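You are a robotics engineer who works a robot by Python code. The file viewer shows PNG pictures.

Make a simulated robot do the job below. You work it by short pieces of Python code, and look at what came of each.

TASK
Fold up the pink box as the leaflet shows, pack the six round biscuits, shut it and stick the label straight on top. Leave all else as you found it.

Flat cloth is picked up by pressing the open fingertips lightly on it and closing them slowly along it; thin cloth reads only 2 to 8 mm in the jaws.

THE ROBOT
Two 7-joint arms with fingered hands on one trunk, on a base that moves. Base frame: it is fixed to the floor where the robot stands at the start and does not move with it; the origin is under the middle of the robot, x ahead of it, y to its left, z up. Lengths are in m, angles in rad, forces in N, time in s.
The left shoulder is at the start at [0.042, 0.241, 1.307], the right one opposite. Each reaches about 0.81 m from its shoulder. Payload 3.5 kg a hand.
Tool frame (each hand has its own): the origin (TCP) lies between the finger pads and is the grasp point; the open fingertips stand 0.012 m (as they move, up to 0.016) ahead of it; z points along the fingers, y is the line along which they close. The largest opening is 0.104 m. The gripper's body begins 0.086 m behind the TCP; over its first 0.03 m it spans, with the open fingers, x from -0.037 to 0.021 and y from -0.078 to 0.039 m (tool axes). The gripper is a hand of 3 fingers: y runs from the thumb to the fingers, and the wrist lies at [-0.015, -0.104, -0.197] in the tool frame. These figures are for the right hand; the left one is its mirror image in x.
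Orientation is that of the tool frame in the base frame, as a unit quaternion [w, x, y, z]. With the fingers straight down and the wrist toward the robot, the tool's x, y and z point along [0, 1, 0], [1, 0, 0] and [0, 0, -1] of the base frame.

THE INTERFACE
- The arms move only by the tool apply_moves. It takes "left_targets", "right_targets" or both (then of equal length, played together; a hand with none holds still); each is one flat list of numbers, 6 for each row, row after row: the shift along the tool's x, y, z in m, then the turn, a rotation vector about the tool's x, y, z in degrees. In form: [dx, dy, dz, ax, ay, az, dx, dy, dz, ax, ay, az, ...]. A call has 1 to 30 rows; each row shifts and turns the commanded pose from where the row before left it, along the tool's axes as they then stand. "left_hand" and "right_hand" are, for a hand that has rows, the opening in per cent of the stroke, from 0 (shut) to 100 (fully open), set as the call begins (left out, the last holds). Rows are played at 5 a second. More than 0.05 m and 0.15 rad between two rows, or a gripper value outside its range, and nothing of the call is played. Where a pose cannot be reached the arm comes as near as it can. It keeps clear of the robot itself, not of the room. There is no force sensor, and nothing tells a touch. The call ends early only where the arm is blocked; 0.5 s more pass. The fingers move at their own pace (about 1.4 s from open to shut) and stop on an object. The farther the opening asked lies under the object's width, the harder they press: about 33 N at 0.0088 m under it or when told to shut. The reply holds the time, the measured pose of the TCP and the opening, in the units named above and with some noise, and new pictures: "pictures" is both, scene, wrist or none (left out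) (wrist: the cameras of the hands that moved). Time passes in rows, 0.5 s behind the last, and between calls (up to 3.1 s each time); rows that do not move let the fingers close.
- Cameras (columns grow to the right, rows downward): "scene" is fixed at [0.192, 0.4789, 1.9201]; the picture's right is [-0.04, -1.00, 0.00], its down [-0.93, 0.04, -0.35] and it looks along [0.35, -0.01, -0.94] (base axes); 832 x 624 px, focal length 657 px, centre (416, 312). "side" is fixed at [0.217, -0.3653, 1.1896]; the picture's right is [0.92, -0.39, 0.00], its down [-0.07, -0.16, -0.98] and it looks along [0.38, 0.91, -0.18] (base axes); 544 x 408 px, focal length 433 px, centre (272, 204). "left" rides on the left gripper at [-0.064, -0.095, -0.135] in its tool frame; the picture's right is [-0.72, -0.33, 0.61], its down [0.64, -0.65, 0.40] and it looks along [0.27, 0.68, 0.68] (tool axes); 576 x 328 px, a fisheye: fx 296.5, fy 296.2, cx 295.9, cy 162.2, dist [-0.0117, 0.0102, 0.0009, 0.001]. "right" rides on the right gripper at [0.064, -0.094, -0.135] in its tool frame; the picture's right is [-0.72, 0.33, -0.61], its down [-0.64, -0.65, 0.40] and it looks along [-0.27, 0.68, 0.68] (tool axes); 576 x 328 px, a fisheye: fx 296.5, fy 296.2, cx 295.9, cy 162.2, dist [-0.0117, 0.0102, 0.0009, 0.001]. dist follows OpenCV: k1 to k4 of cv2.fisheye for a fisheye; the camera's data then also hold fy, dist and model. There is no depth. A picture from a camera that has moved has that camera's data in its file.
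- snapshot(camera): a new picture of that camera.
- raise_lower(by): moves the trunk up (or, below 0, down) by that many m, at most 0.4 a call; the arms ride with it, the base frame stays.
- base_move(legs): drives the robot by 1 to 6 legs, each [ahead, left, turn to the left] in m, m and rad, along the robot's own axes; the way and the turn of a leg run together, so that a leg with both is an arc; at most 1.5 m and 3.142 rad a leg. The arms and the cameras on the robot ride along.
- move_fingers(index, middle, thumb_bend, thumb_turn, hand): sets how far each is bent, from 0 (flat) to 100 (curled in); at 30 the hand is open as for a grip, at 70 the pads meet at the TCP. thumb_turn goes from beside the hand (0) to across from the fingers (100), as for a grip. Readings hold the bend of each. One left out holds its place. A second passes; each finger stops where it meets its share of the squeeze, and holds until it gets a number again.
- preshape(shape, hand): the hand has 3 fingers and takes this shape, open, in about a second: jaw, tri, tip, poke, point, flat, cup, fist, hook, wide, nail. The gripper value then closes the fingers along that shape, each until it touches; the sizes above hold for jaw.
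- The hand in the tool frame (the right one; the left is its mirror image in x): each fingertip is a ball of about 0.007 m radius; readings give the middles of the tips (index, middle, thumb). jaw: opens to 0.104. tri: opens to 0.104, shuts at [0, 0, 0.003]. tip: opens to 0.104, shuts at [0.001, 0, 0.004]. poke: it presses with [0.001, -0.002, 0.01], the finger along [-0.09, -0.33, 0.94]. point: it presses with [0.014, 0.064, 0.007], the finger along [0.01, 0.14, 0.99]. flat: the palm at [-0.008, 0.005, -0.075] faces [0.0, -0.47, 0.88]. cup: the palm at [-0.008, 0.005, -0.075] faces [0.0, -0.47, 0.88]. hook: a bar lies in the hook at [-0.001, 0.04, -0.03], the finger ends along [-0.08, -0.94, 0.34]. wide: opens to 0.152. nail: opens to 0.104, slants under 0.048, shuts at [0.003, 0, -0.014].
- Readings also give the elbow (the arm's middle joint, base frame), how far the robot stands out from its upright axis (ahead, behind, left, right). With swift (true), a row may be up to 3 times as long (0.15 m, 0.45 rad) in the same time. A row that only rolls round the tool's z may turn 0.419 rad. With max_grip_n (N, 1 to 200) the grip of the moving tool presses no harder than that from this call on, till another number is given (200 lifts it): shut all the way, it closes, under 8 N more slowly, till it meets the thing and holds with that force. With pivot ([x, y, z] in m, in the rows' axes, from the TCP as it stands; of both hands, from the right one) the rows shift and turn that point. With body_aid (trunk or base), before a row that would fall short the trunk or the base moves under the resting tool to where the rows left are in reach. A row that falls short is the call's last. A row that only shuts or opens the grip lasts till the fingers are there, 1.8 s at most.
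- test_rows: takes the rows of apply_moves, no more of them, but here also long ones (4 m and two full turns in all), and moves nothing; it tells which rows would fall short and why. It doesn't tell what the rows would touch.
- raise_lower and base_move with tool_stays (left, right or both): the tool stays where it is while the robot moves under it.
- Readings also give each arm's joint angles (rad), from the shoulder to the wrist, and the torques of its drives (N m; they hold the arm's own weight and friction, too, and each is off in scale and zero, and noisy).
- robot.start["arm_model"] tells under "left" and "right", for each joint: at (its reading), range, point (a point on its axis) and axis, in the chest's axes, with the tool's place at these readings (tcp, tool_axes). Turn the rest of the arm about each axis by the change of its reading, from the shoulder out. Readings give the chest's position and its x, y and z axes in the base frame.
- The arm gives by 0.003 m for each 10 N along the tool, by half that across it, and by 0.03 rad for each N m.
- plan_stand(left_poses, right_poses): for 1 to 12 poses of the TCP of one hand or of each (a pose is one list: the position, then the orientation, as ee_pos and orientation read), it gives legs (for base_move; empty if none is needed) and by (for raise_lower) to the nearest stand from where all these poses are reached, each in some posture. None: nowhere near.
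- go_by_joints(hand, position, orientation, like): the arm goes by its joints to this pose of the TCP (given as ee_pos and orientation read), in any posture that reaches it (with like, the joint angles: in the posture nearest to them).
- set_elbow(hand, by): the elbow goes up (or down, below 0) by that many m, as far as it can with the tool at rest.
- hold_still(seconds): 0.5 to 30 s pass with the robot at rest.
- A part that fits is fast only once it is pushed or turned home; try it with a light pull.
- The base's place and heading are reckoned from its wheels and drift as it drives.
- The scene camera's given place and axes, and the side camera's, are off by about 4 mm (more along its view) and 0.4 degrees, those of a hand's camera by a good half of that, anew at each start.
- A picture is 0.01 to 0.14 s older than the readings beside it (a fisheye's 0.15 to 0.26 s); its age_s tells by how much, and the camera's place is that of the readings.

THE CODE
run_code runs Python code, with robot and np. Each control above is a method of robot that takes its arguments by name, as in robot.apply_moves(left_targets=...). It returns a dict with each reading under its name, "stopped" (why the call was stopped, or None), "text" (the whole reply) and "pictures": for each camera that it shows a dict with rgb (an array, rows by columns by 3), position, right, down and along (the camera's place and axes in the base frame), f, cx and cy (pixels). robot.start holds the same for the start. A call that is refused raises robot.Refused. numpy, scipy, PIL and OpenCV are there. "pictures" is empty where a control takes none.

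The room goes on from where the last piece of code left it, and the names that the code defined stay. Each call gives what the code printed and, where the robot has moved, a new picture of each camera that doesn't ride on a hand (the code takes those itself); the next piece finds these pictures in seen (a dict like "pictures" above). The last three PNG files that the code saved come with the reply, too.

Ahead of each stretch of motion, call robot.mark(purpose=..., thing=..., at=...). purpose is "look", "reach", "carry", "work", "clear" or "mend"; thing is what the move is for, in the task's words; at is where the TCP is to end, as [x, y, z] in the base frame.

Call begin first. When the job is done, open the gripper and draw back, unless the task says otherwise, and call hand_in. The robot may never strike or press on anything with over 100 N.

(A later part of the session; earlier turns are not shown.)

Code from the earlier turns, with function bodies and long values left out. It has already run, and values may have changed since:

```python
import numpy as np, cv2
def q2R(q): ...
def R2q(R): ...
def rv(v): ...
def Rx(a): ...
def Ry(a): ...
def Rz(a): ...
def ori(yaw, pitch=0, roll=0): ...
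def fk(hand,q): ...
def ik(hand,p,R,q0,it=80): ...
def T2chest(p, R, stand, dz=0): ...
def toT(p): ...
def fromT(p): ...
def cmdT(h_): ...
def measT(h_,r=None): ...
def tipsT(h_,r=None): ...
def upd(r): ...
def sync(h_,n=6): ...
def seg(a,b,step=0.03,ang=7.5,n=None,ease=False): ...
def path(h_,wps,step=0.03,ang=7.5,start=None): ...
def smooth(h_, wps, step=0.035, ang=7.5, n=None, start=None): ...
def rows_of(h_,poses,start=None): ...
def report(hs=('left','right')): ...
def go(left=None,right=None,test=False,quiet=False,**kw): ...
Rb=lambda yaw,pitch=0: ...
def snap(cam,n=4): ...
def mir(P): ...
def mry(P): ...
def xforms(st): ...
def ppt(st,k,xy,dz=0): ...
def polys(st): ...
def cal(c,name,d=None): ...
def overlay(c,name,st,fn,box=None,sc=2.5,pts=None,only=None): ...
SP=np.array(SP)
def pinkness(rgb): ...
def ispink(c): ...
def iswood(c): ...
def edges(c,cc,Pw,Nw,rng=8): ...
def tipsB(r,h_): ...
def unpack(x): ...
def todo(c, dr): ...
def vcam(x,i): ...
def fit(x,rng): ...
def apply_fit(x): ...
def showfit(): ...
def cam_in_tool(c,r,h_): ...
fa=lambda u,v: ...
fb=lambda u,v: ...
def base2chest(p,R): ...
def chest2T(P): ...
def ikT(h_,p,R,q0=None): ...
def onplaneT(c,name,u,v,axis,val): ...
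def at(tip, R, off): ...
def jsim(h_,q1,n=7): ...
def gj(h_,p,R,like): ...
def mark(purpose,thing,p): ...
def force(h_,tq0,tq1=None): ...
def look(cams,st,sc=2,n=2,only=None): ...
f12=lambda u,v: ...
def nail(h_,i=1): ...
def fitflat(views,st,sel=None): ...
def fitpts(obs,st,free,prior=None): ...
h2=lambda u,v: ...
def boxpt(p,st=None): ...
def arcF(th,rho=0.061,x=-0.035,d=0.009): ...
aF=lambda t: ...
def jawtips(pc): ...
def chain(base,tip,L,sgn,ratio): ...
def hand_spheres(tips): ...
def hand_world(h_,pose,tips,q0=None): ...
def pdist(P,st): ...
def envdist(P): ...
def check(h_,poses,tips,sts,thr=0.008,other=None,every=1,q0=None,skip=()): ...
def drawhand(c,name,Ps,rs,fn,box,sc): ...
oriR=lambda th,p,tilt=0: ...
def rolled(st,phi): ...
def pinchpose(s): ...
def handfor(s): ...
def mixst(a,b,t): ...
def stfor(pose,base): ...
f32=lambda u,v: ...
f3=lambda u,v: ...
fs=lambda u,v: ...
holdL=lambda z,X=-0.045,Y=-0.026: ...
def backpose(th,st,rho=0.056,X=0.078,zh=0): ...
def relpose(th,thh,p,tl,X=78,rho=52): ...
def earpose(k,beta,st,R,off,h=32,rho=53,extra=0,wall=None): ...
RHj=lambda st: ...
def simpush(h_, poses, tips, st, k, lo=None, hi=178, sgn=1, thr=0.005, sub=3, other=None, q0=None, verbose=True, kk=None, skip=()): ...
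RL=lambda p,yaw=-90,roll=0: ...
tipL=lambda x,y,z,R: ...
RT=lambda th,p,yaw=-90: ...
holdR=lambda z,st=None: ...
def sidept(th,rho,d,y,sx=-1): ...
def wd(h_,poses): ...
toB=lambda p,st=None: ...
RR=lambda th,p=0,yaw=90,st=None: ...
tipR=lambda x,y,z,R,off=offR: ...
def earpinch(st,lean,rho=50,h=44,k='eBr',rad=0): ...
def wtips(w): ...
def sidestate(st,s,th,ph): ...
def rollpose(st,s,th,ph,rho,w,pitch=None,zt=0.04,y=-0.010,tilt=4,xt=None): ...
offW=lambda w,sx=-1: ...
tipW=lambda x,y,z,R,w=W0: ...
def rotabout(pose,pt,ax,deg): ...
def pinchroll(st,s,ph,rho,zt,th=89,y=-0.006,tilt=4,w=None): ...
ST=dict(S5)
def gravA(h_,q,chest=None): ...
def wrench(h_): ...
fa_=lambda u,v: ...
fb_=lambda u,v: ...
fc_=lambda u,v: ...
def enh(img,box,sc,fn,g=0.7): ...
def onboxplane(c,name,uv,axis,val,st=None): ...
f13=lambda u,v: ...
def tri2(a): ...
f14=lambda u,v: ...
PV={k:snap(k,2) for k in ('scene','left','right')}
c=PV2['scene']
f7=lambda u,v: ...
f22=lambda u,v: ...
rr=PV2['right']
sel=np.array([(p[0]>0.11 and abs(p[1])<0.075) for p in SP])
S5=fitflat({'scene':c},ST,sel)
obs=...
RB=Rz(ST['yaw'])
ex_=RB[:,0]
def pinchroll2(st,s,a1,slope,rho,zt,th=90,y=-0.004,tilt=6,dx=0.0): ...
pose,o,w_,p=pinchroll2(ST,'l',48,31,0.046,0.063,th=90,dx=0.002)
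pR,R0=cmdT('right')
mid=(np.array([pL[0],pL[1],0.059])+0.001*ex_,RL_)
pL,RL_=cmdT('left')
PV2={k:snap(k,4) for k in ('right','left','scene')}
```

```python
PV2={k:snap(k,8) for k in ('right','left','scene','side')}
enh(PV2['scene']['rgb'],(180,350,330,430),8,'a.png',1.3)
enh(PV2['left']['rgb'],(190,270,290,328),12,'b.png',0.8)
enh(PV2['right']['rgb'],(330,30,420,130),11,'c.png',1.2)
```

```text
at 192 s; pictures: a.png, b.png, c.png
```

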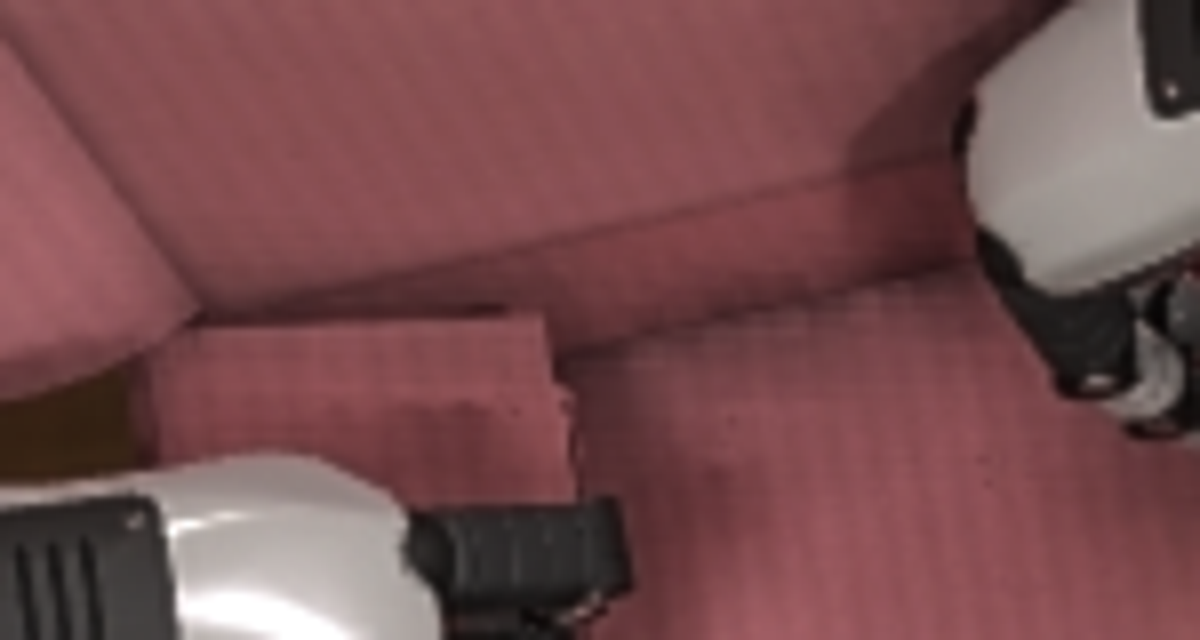

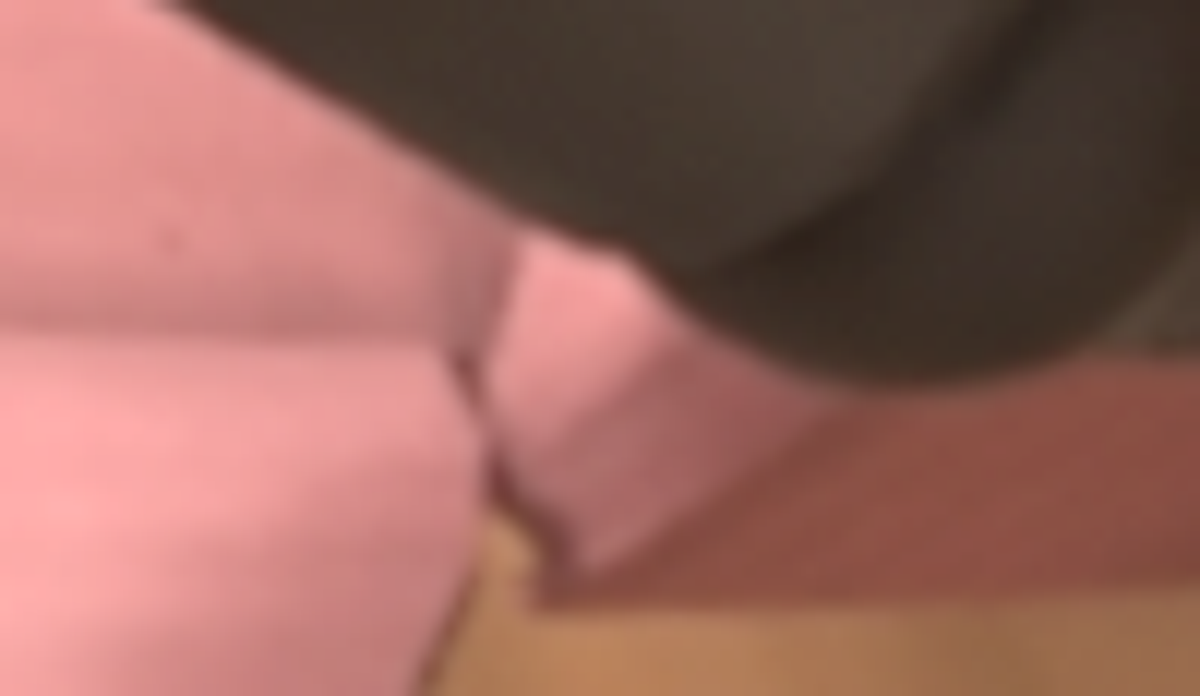

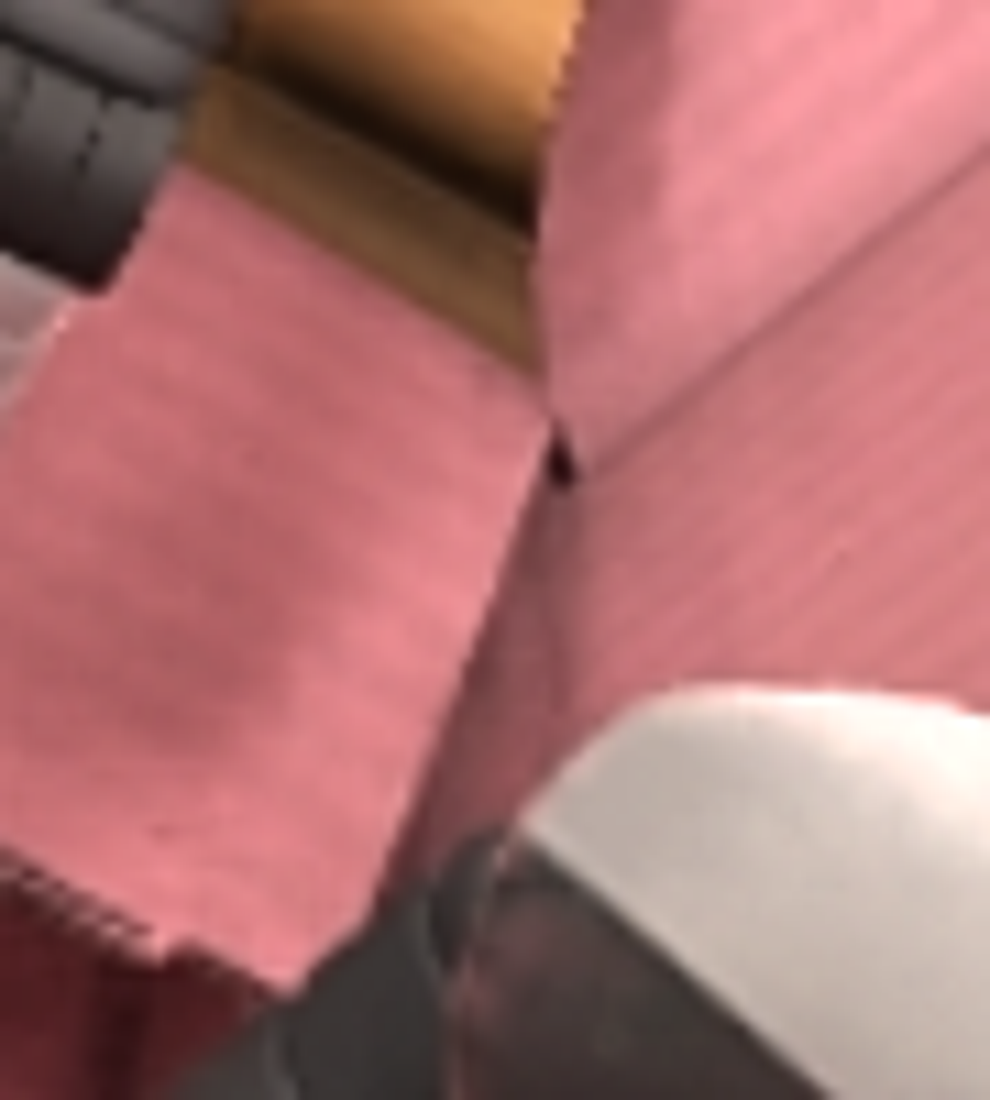

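```python
c=PV2['scene'];f8=lambda u,v:(180+u/8-.5,350+v/8-.5)
for uv in ((300,297),(600,232),(900,167)): print('crease',(onboxplane(c,'scene',f8(*uv),2,0.0727)*1000).round(1))
for uv in ((600,346),(750,310),(930,271)): print('foot',(onboxplane(c,'scene',f8(*uv),2,0.001)*1000).round(1))
print('inner back edge',(onboxplane(c,'scene',f8(190,325),2,0.078)*1000).round(1),(onboxplane(c,'scene',f8(543,316),2,0.044)*1000).round(1))
print('flap root',(onboxplane(c,'scene',f8(203,310),2,0.076)*1000).round(1))
enh(PV2['side']['rgb'],(165,215,225,260),18,'a.png',0.8);enh(PV2['right']['rgb'],(215,180,335,300),9,'b.png',0.8)
S5=dict(ST);S5.update(B=91,eBr=96);overlay(PV2['right'],'right',S5,'c.png',box=(215,180,335,300),sc=9,only=['eBr','base','eFr'])
```

```text
crease [-74.1  68.5  72.7]
crease [-19.1  67.9  72.7]
crease [36.4 67.3 72.7]
foot [-35.8  68.    1. ]
foot [-6.1 68.3  1. ]
foot [29.6 67.9  1. ]
inner back edge [-92.9  66.2  78. ] [-37.2  63.4  44. ]
flap root [-90.8  69.1  76. ]
at 192 s; pictures: a.png, b.png, c.png
```

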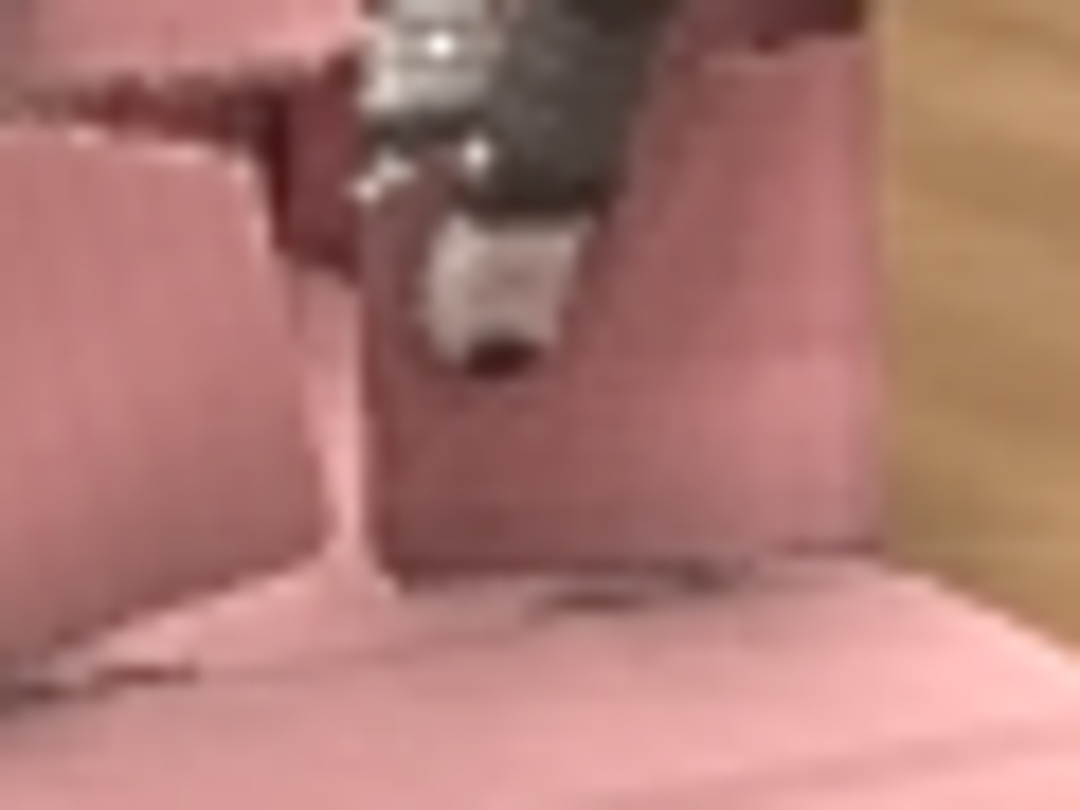

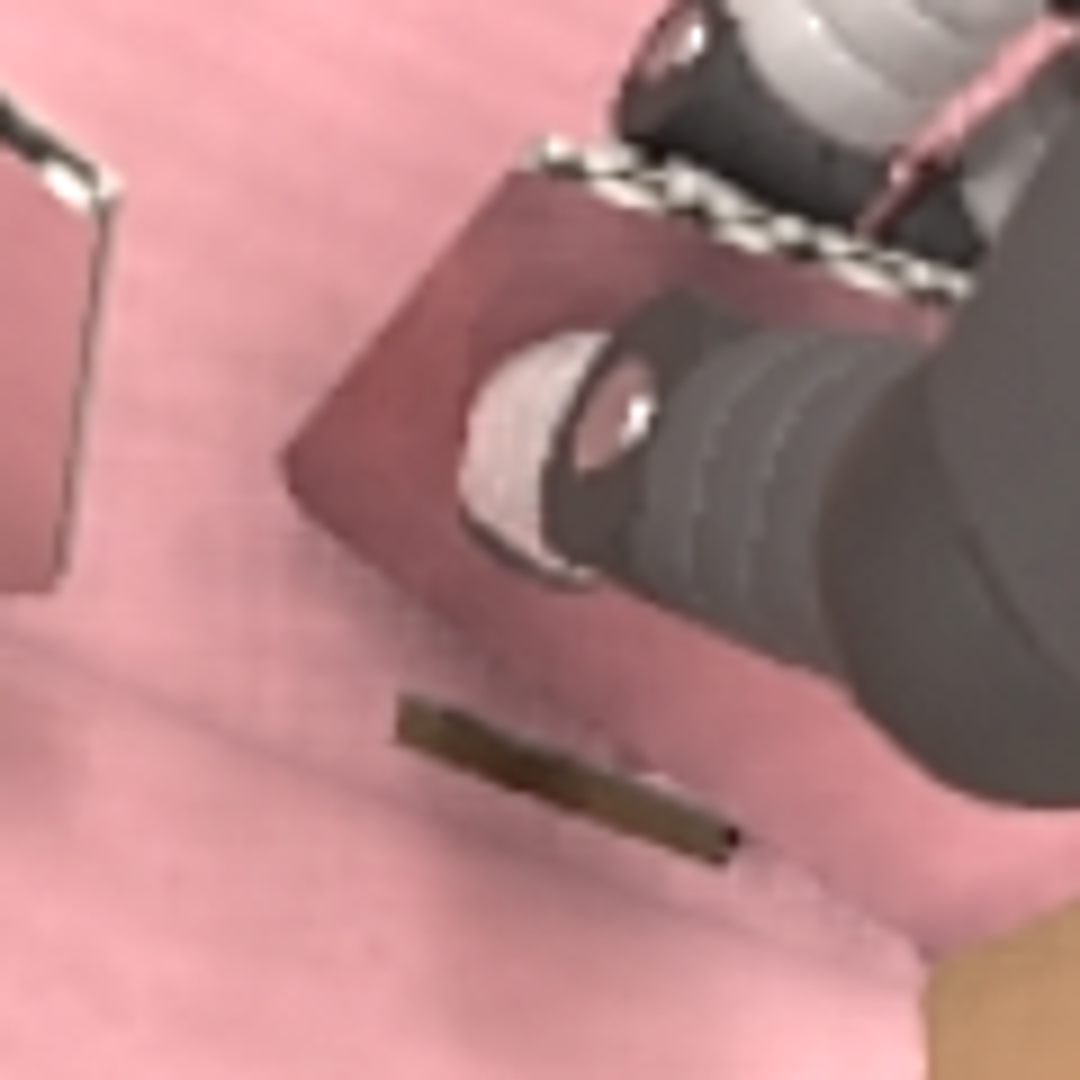

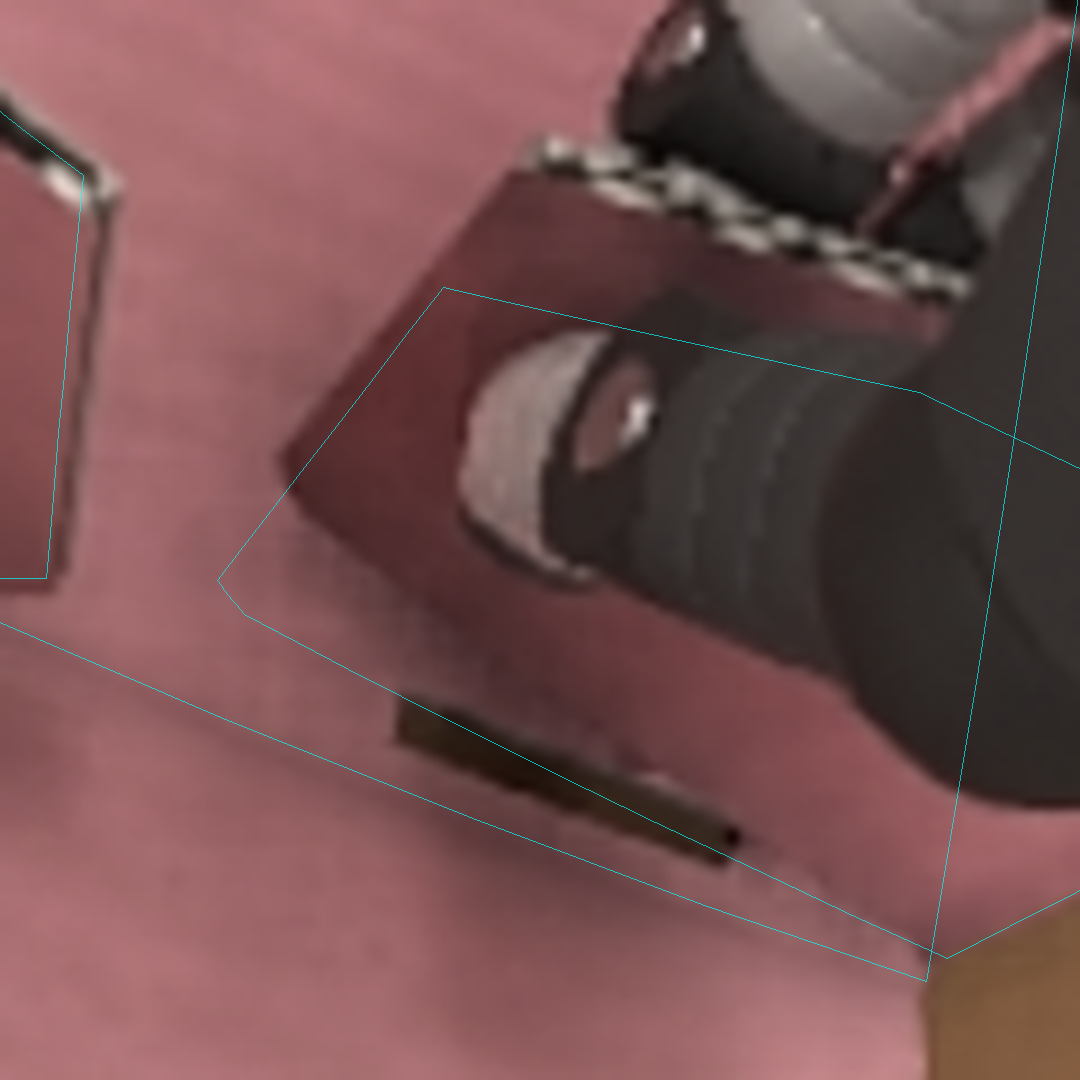

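```python
pR,R0=cmdT('right');hp=boxpt([0.1,0.07,0]);ax=RB[:,0]
Rr=[rotabout((pR+[0,0,0.001*i],R0),hp,ax,a) for i,a in ((1,-3.5),(2,-7))]
pL,RL_=cmdT('left')
go(left=[(pL,RL_),(pL,RL_),(pL+0.002*ex_,RL_)],right=Rr)
print(wrench('left')[0],wrench('right')[0],[toB(t).round(4) for t in tipsT('left')])
PV2={k:snap(k,4) for k in ('right','left','scene')}
overlay(PV2['left'],'left',o,'a.png',box=(340,100,470,230),sc=7,only=['F','eFl','Ol','Rl','Il']);overlay(PV2['right'],'right',o,'b.png',sc=2);enh(PV2['scene']['rgb'],(180,370,270,510),7,'c.png',0.7)
```

```text
left tcp [ -51.5 -104.5   68. ] err [-1.8 -0.4 -0.2] rot [-0.2  0.   0.2] w 0.0403 wide [53.0, 54.0, 55.0, 100.0]
   tips [[-23.5, -112.9, 63.5], [-21.2, -96.0, 65.2], [-78.1, -102.2, 64.3]] q [1.32, 0.91, -1.64, 2.04, 1.57, -0.78, -0.7] elb [-398.0, -232.0, 325.0]
right tcp [112.  -88.7  45.6] err [-0.8  1.9  4.9] rot [ 1.  -0.  -0.3] w 0.0 wide [71.0, 72.0, 68.0, 100.0]
   tips [[107.5, -93.6, 44.2], [115.2, -77.3, 39.4], [120.3, -93.5, 43.9]] q [0.86, 0.56, -1.06, 1.67, 1.5, -1.17, -0.38] elb [444.0, -225.0, 214.0]
[ 5.8  2.2 -1.1] [ -1.5  -2.1 -11.4] [array([-0.0448, -0.0117,  0.0635]), array([-0.0443,  0.0053,  0.0652]), array([-0.1003, -0.0069,  0.0643])]
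at 193 s; pictures: scene, side, a.png, b.png, c.png
```

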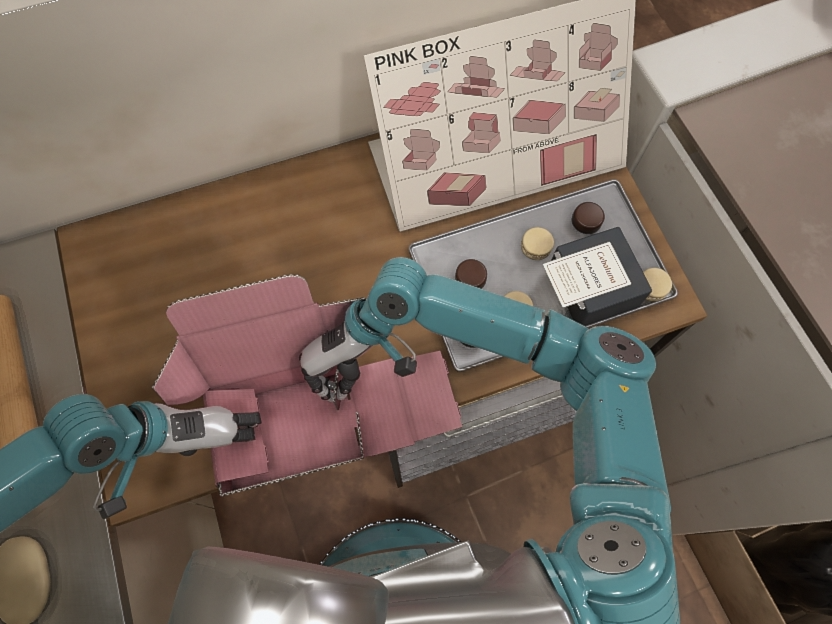

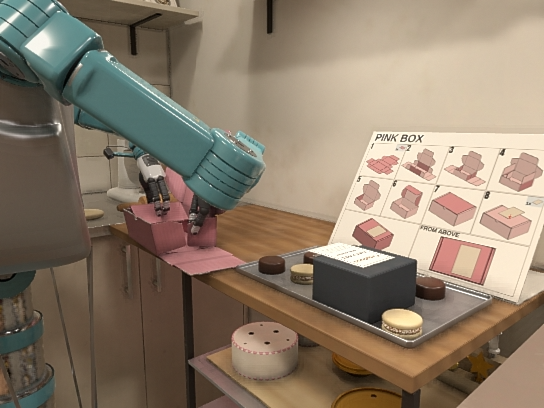

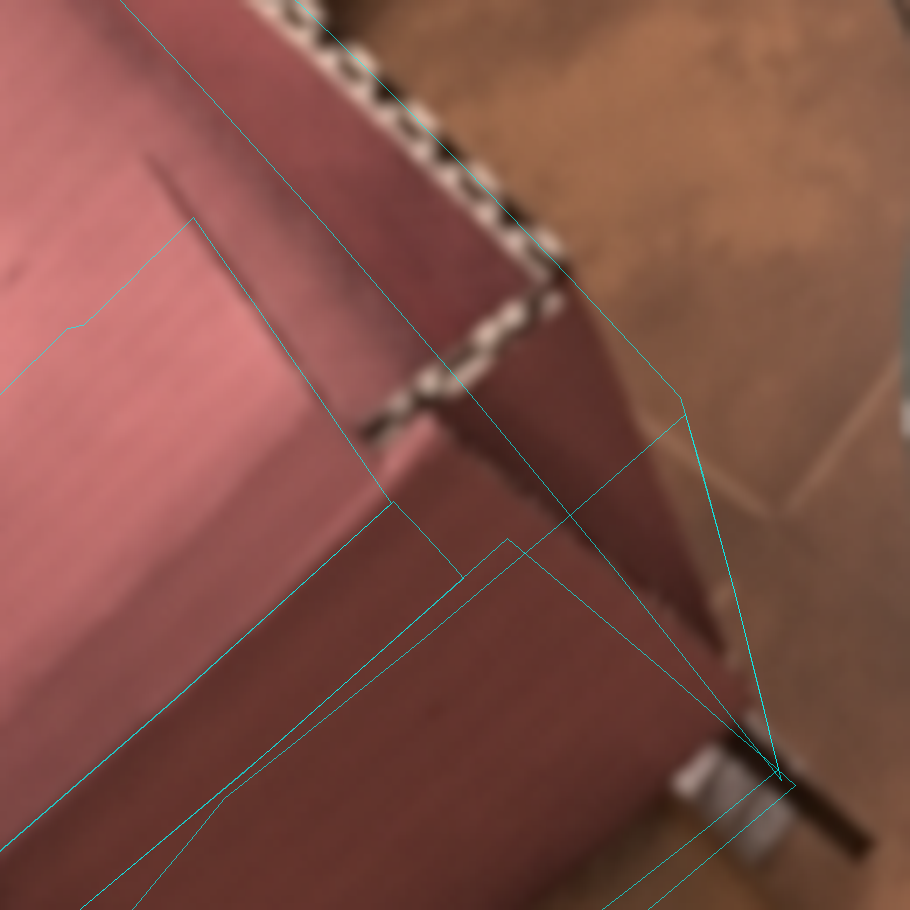

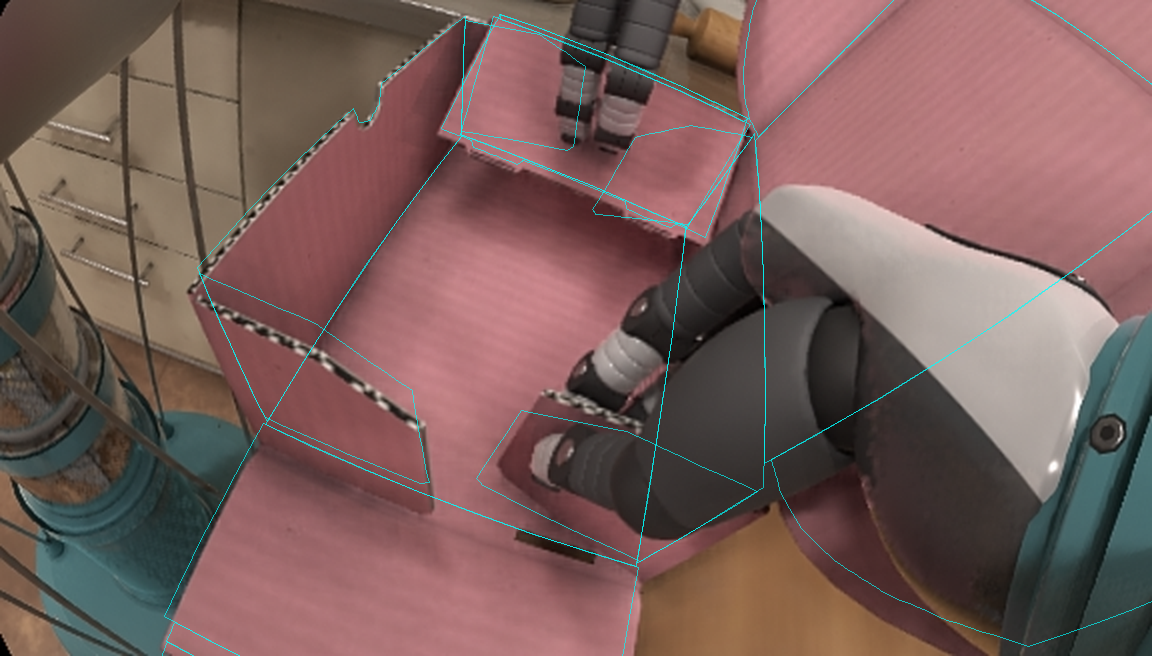

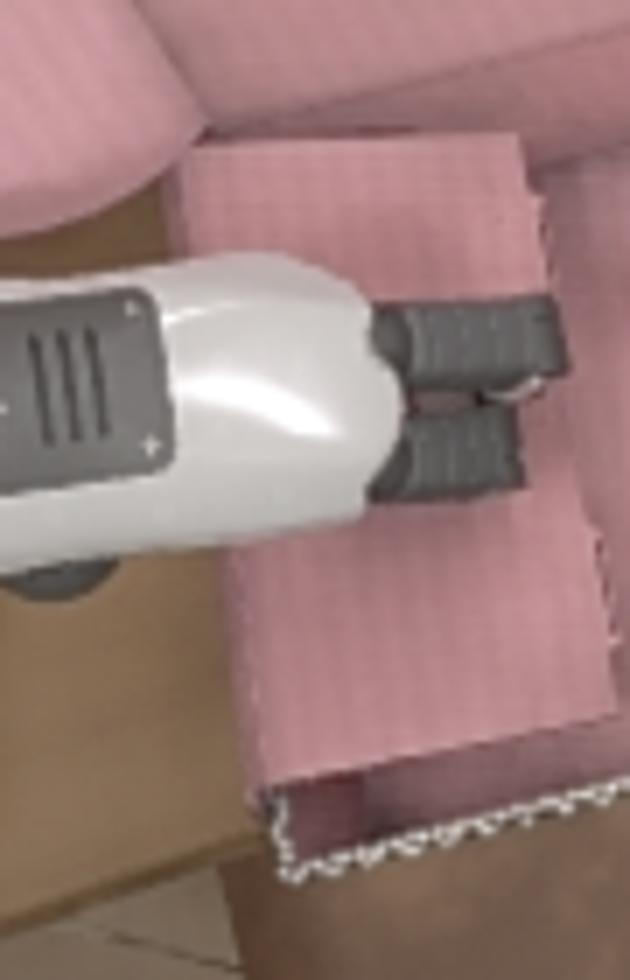

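```python
c=PV2['scene'];S5=dict(ST);S5.update(x=32,y=-103,yaw=-4.5)
S5=fitflat({'scene':c},S5,sel)
overlay(c,'scene',S5,'a.png',box=(60,150,460,550),sc=2.4,only=['base','F','Or','Ir','Rr'])
for nm,uv,z in (('F',(287,875),0.0711),('ear',(280,790),0.073),('outer',(255,808),0.0755),('ridge end',(265,785),0.079),('ridge end back',(190,150),0.079),('tip',(622,712),0.042),('crease',(400,92),0.0727),('crease',(600,47),0.0727),('foot',(590,158),0.001)): print(nm,(onboxplane(c,'scene',f7(*uv),2,z,S5)*1000).round(1))
print([toB(t,S5).round(4) for t in tipsT('left')],[toB(t,S5).round(4) for t in tipsT('right')])
```

```text
fit [  31.57 -109.46   -4.42] 12 0.03
F [-101.2  -78.9   71.1]
ear [-99.4 -62.7  73. ]
outer [-104.1  -65.3   75.5]
ridge end [-100.6  -62.1   79. ]
ridge end back [-95.6  68.9  79. ]
tip [-36.9 -59.9  42. ]
crease [-52.9  71.8  72.7]
crease [-10.8  70.5  72.7]
foot [-29.1  69.    1. ]
[array([-0.0547, -0.0076,  0.0635]), array([-0.0536,  0.0094,  0.0652]), array([-0.1099, -0.0013,  0.0643])] [array([0.0745, 0.0217, 0.0442]), array([0.0809, 0.0386, 0.0394]), array([0.0873, 0.0227, 0.0439])]
at 193 s; pictures: a.png
```

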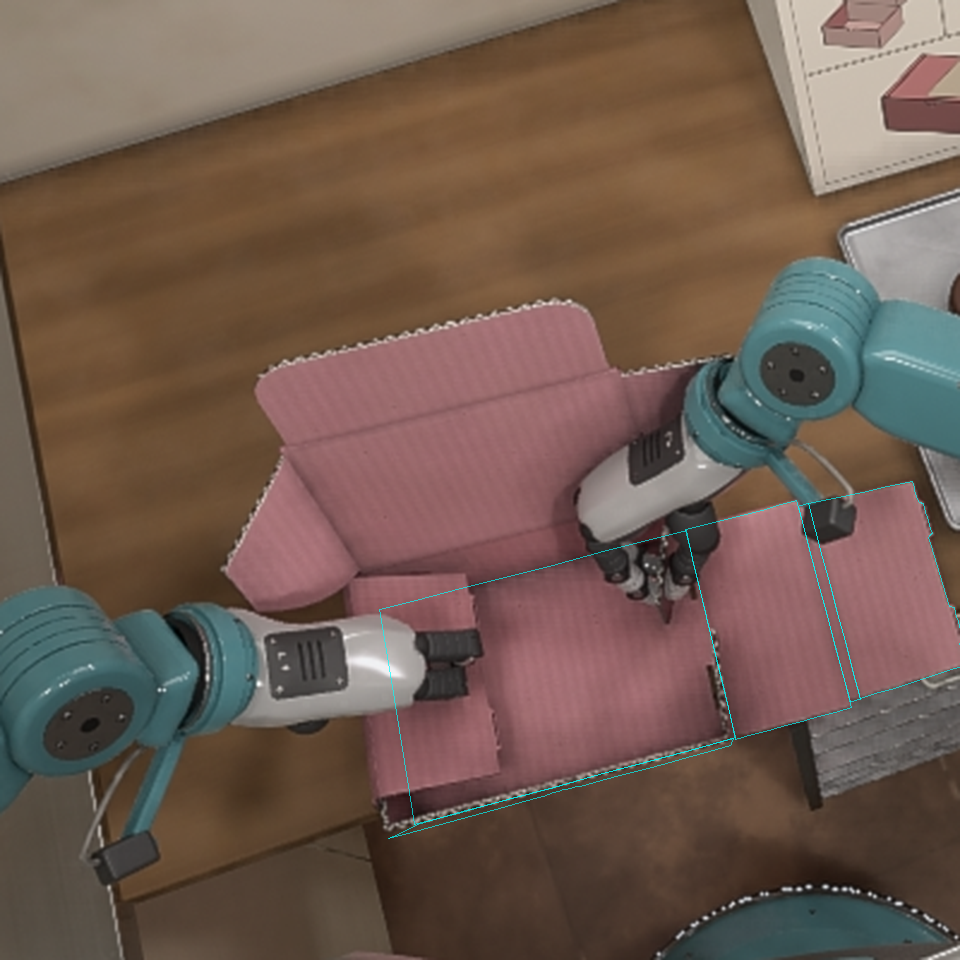

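```python
l=PV2['left'];rr=PV2['right'];g7=lambda u,v:(340+u/7-.5,100+v/7-.5)
obs=[(c,'scene','F',(-100.7,-142.7),f7(287,875)),(c,'scene','F',(100.7,-142.7),fs(729,739)),(c,'scene','Or',(177.7,-70.8),fs(851,708)),(c,'scene','Ir',(255.6,63.8),fs(912,483)),(c,'scene','Or',(177.7,70.8),fs(797,501)),(c,'scene','Rl',(-184.5,-67),f7(265,785)),(c,'scene','Rl',(-184.5,67),f7(190,150)),(c,'scene','Il',(-255.6,-63.8),f7(622,712)),(c,'scene','Il',(-255.6,63.8),f7(520,133)),
(l,'left','F',(-100.7,-142.7),g7(558,268)),(l,'left','Ol',(-102,-70.8),g7(745,720)),(l,'left','Ol',(-177.7,-70.8),g7(432,418)),(l,'left','Il',(-255.6,-63.8),g7(148,152)),(l,'left','Rl',(-184.5,-67),g7(315,385)),(rr,'right','F',(100.7,-142.7),h2(190,293)),(rr,'right','F',(-100.7,-142.7),h2(462,18)),(rr,'right','Or',(102,-70.8),h2(258,450)),(rr,'right','Or',(102,70.8),h2(640,583)),(rr,'right','Il',(-255.6,-63.8),h2(438,137))]
S5.update(Ol=88,Rl=48,Il=75)
S6=fitpts(obs,S5,['x','y','z','yaw','tx','ty','F','Ol','Rl','Il'])
S7=fitpts(obs,S5,['x','y','yaw','F','Ol','Rl','Il'])
enh(snap('side',4)['rgb'],(110,190,250,280),8,'a.png',0.8);overlay(l,'left',S7,'b.png',sc=2)
```

```text
{'x': 30.1, 'y': -106.4, 'z': 1.9, 'yaw': -5.1, 'tx': -0.2, 'ty': 0.8, 'F': 79.5, 'Ol': 88.8, 'Rl': 71.3, 'Il': 50.5} res [-1.7 -0.  -1.2  0.4 -1.4 -0.2 -0.5 -0.1 -0.8 -0.3  1.  -0.2 -1.7 -1.7 -0.9  0.2 -0.8 -1.   0.6  2.2 -0.4 -3.2 -0.7  0.2 -0.9  0.8  0.5 -0.  -1.7  2.  -0.6
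 -1.  -0.4 -1.9  0.7  0.9 -2.3  0.1]
{'x': 31.1, 'y': -106.4, 'yaw': -5.1, 'F': 79.6, 'Ol': 90.6, 'Rl': 37.3, 'Il': 83.2} res [-1.   0.2 -1.2  0.5 -0.8 -0.4  0.2 -0.7 -0.2 -0.6  1.2 -0.1 -1.6 -1.6 -0.8  0.2 -0.7 -1.   3.3  5.4  0.  -2.7 -0.1 -0.4 -0.9  0.7  1.   0.1 -1.5  3.  -1.4
  2.1 -0.7 -0.2  0.4  2.4 -2.5  0.4]
at 193 s; pictures: a.png, b.png
```

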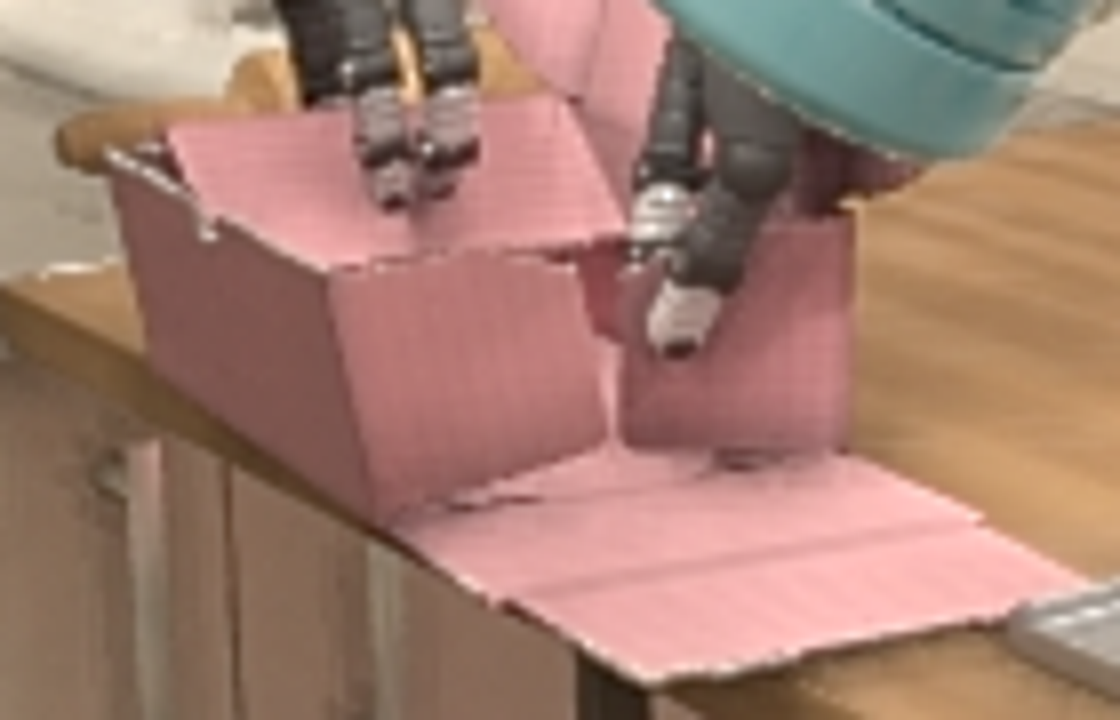

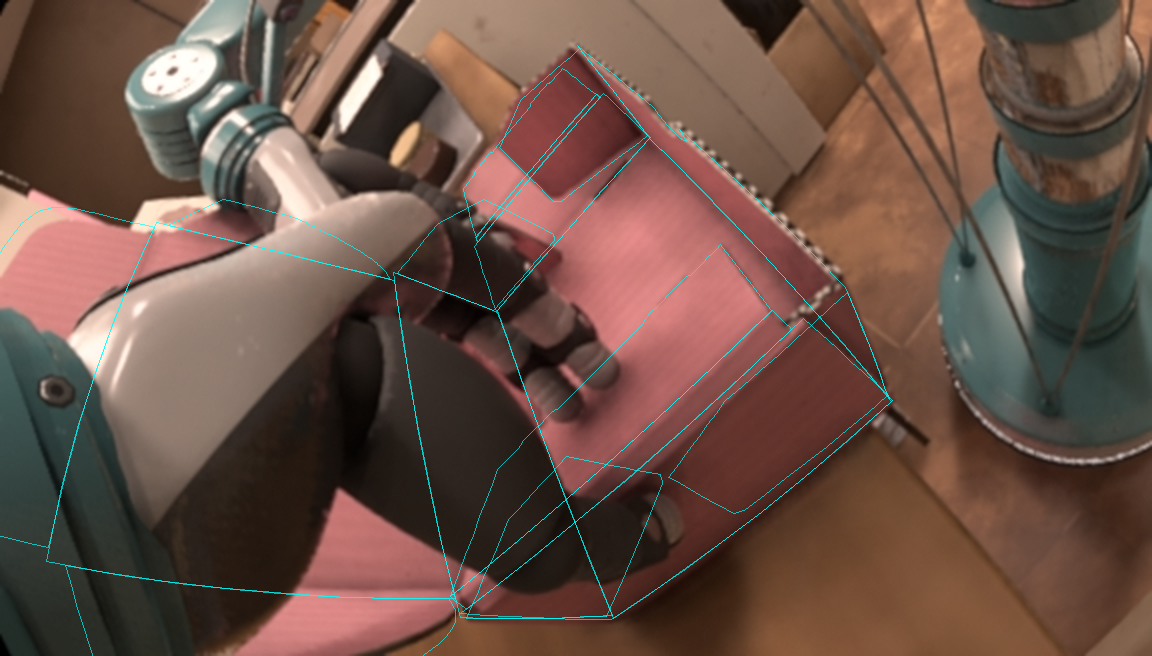

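```python
ST.update(x=30.6,y=-106.4,yaw=-5.1,B=88,eBr=112,F=79);RB=Rz(ST['yaw']);ex_=RB[:,0]
print([toB(t).round(4) for t in tipsT('left')],toB(cmdT('left')[0]).round(4))
mark('work','pink box: roll the left inner wall down',boxpt([-0.097,0,0.04]))
pR,R0=cmdT('right')
for a1,sl,rho,zt in ((55,46,0.049,0.060),(64,60,0.049,0.055)):
    pose,o,w_,p=pinchroll2(ST,'l',a1,sl,rho,zt,th=90,dx=0.0025,y=0.0)
    print(toB(pose[0]).round(4),round(w_,4),round(p,1))
    sg=seg(cmdT('left'),pose,n=5);go(left=[sg[2],sg[4]],right=[(pR+[0,0,-0.002],R0)],left_hand=(w_-0.001)/0.152*100,quiet=True);report(('left',))
    f=wrench('left')[0];print(f,wrench('right')[0])
    if np.linalg.norm(f)>11: break
PV=look(['scene','left','right'],o,n=2)
```

```text
[array([-0.0533, -0.0113,  0.0635]), array([-0.0525,  0.0057,  0.0652]), array([-0.1087, -0.0055,  0.0643])] [-0.0803 -0.0049  0.0682]
[-0.0795 -0.0018  0.0598] 0.0401 -10.6
left tcp [ -50.1 -101.9   60.1] err [-1.4 -0.8  0.3] rot [0.2 0.  0.3] w 0.041 wide [56.0, 55.0, 54.0, 100.0]
   tips [[-27.2, -108.5, 51.1], [-23.9, -91.4, 52.1], [-80.2, -100.8, 62.5]] q [1.39, 0.79, -1.71, 2.05, 1.35, -0.91, -0.42] elb [-369.0, -205.0, 337.0]
[ 4.9  2.8 -4.7] [ -1.6  -1.4 -12.6]
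[-0.0829 -0.0017  0.0521] 0.0337 -17.8
left tcp [ -51.2 -101.1   57.9] err [ 0.9 -0.4  5.8] rot [ 0.2 -1.1  0.2] w 0.0337 wide [60.0, 62.0, 55.0, 100.0]
   tips [[-32.9, -107.6, 48.6], [-30.7, -90.8, 50.5], [-78.8, -101.1, 62.9]] q [1.42, 0.72, -1.73, 2.04, 1.29, -1.01, -0.32] elb [-353.0, -189.0, 334.0]
[  1.5   3.2 -16.1] [ -1.1  -2.6 -11.6]
at 195 s; pictures: scene, side, a.png, b.png, c.png
```

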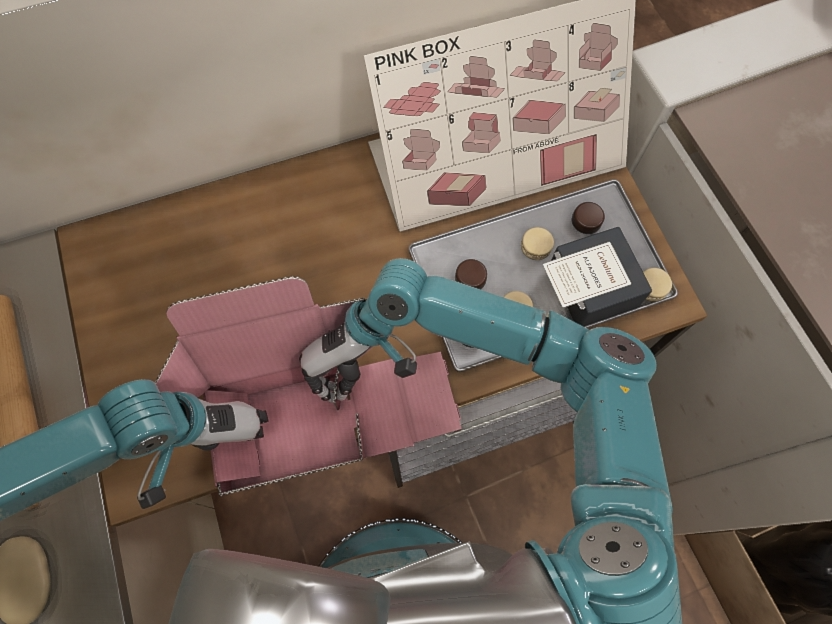

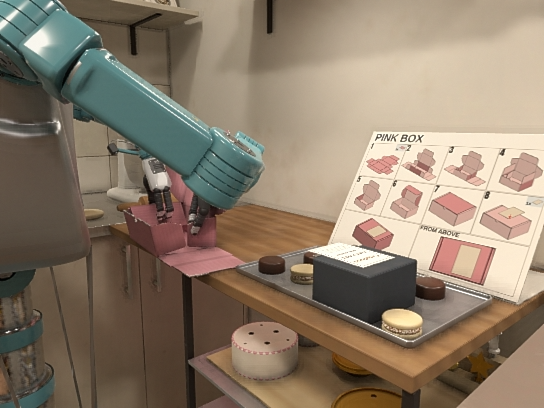

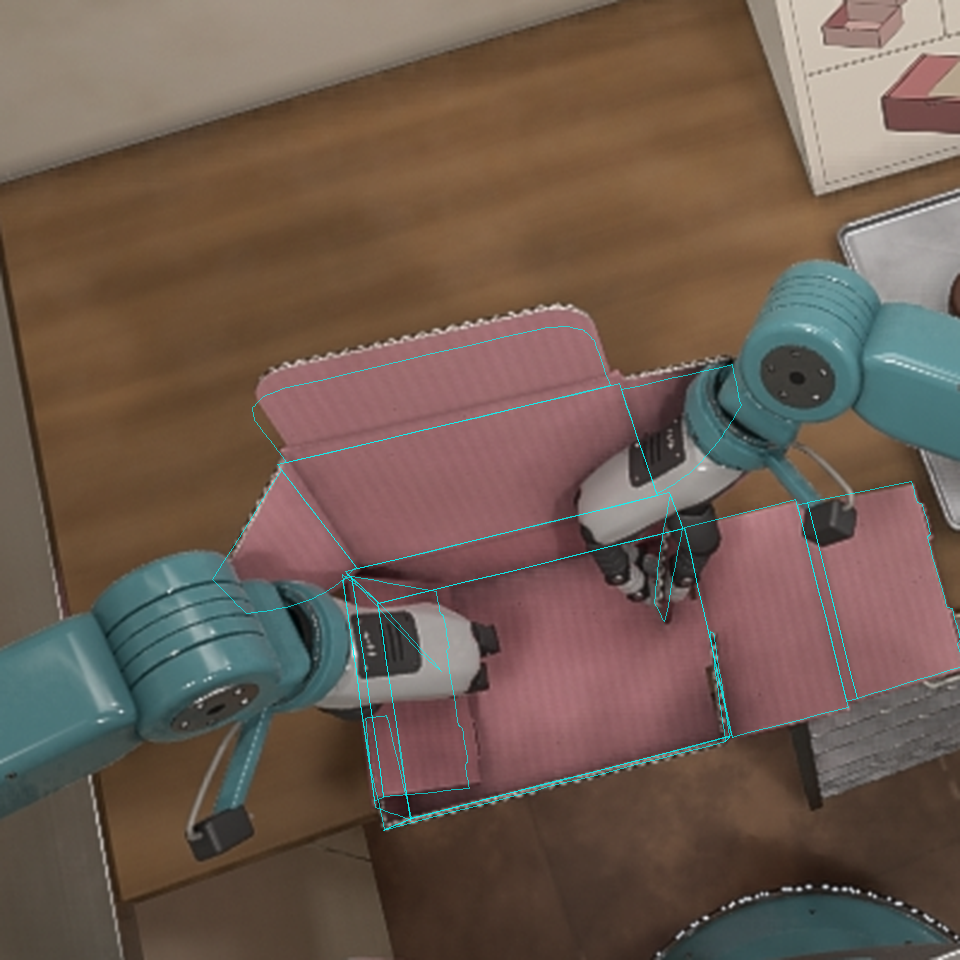

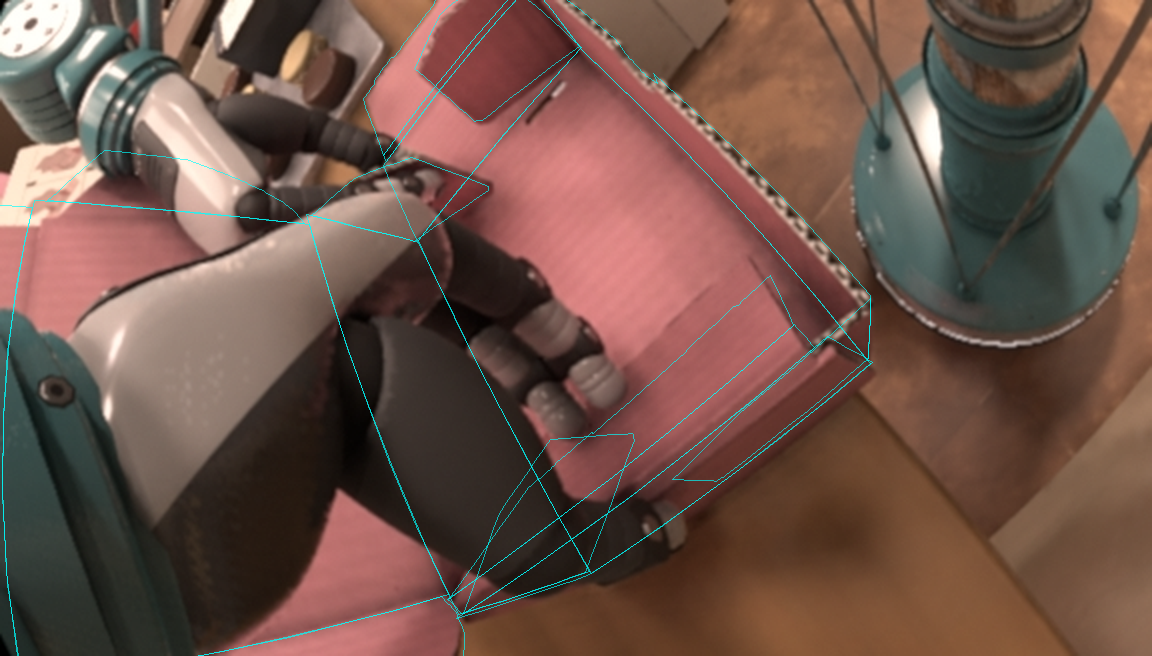

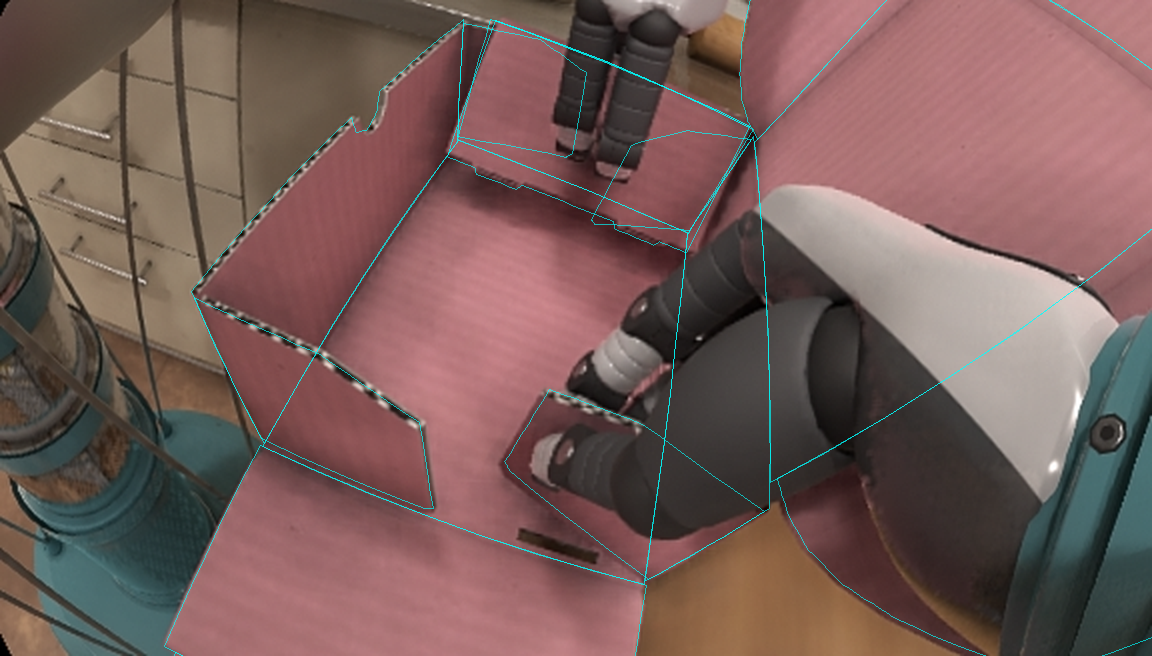

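```python
pR,R0=cmdT('right');hp=boxpt([0.1,0.07,0]);ax=RB[:,0]
mark('mend','pink box: rock the back wall so its ear slips under the ridge',pR)
go(right=[rotabout((pR,R0),hp,ax,a) for a in (2.5,5)]);report(('left',))
print(wrench('left')[0],wrench('right')[0])
PV=look(['scene','left','right'],o,n=2)
```

```text
right tcp [111.2 -88.7  42.3] err [-1.3  5.1  7.8] rot [ 0.9  0.3 -0.4] w 0.0 wide [71.0, 72.0, 68.0, 100.0]
   tips [[106.7, -93.4, 40.5], [114.4, -76.7, 37.1], [119.5, -93.4, 40.2]] q [0.84, 0.58, -1.07, 1.75, 1.42, -1.12, -0.36] elb [449.0, -229.0, 214.0]
left tcp [ -49.6 -101.6   56.8] err [ 2.5 -0.9  4.7] rot [-0.  -0.9  0.1] w 0.0355 wide [61.0, 58.0, 54.0, 100.0]
   tips [[-31.7, -107.6, 47.1], [-27.6, -91.3, 47.4], [-79.8, -99.8, 62.4]] q [1.42, 0.72, -1.74, 2.04, 1.29, -1.01, -0.31] elb [-351.0, -187.0, 337.0]
[ -0.5   3.3 -14.8] [ -4.   -6.1 -18.6]
at 196 s; pictures: scene, side, a.png, b.png, c.png
```

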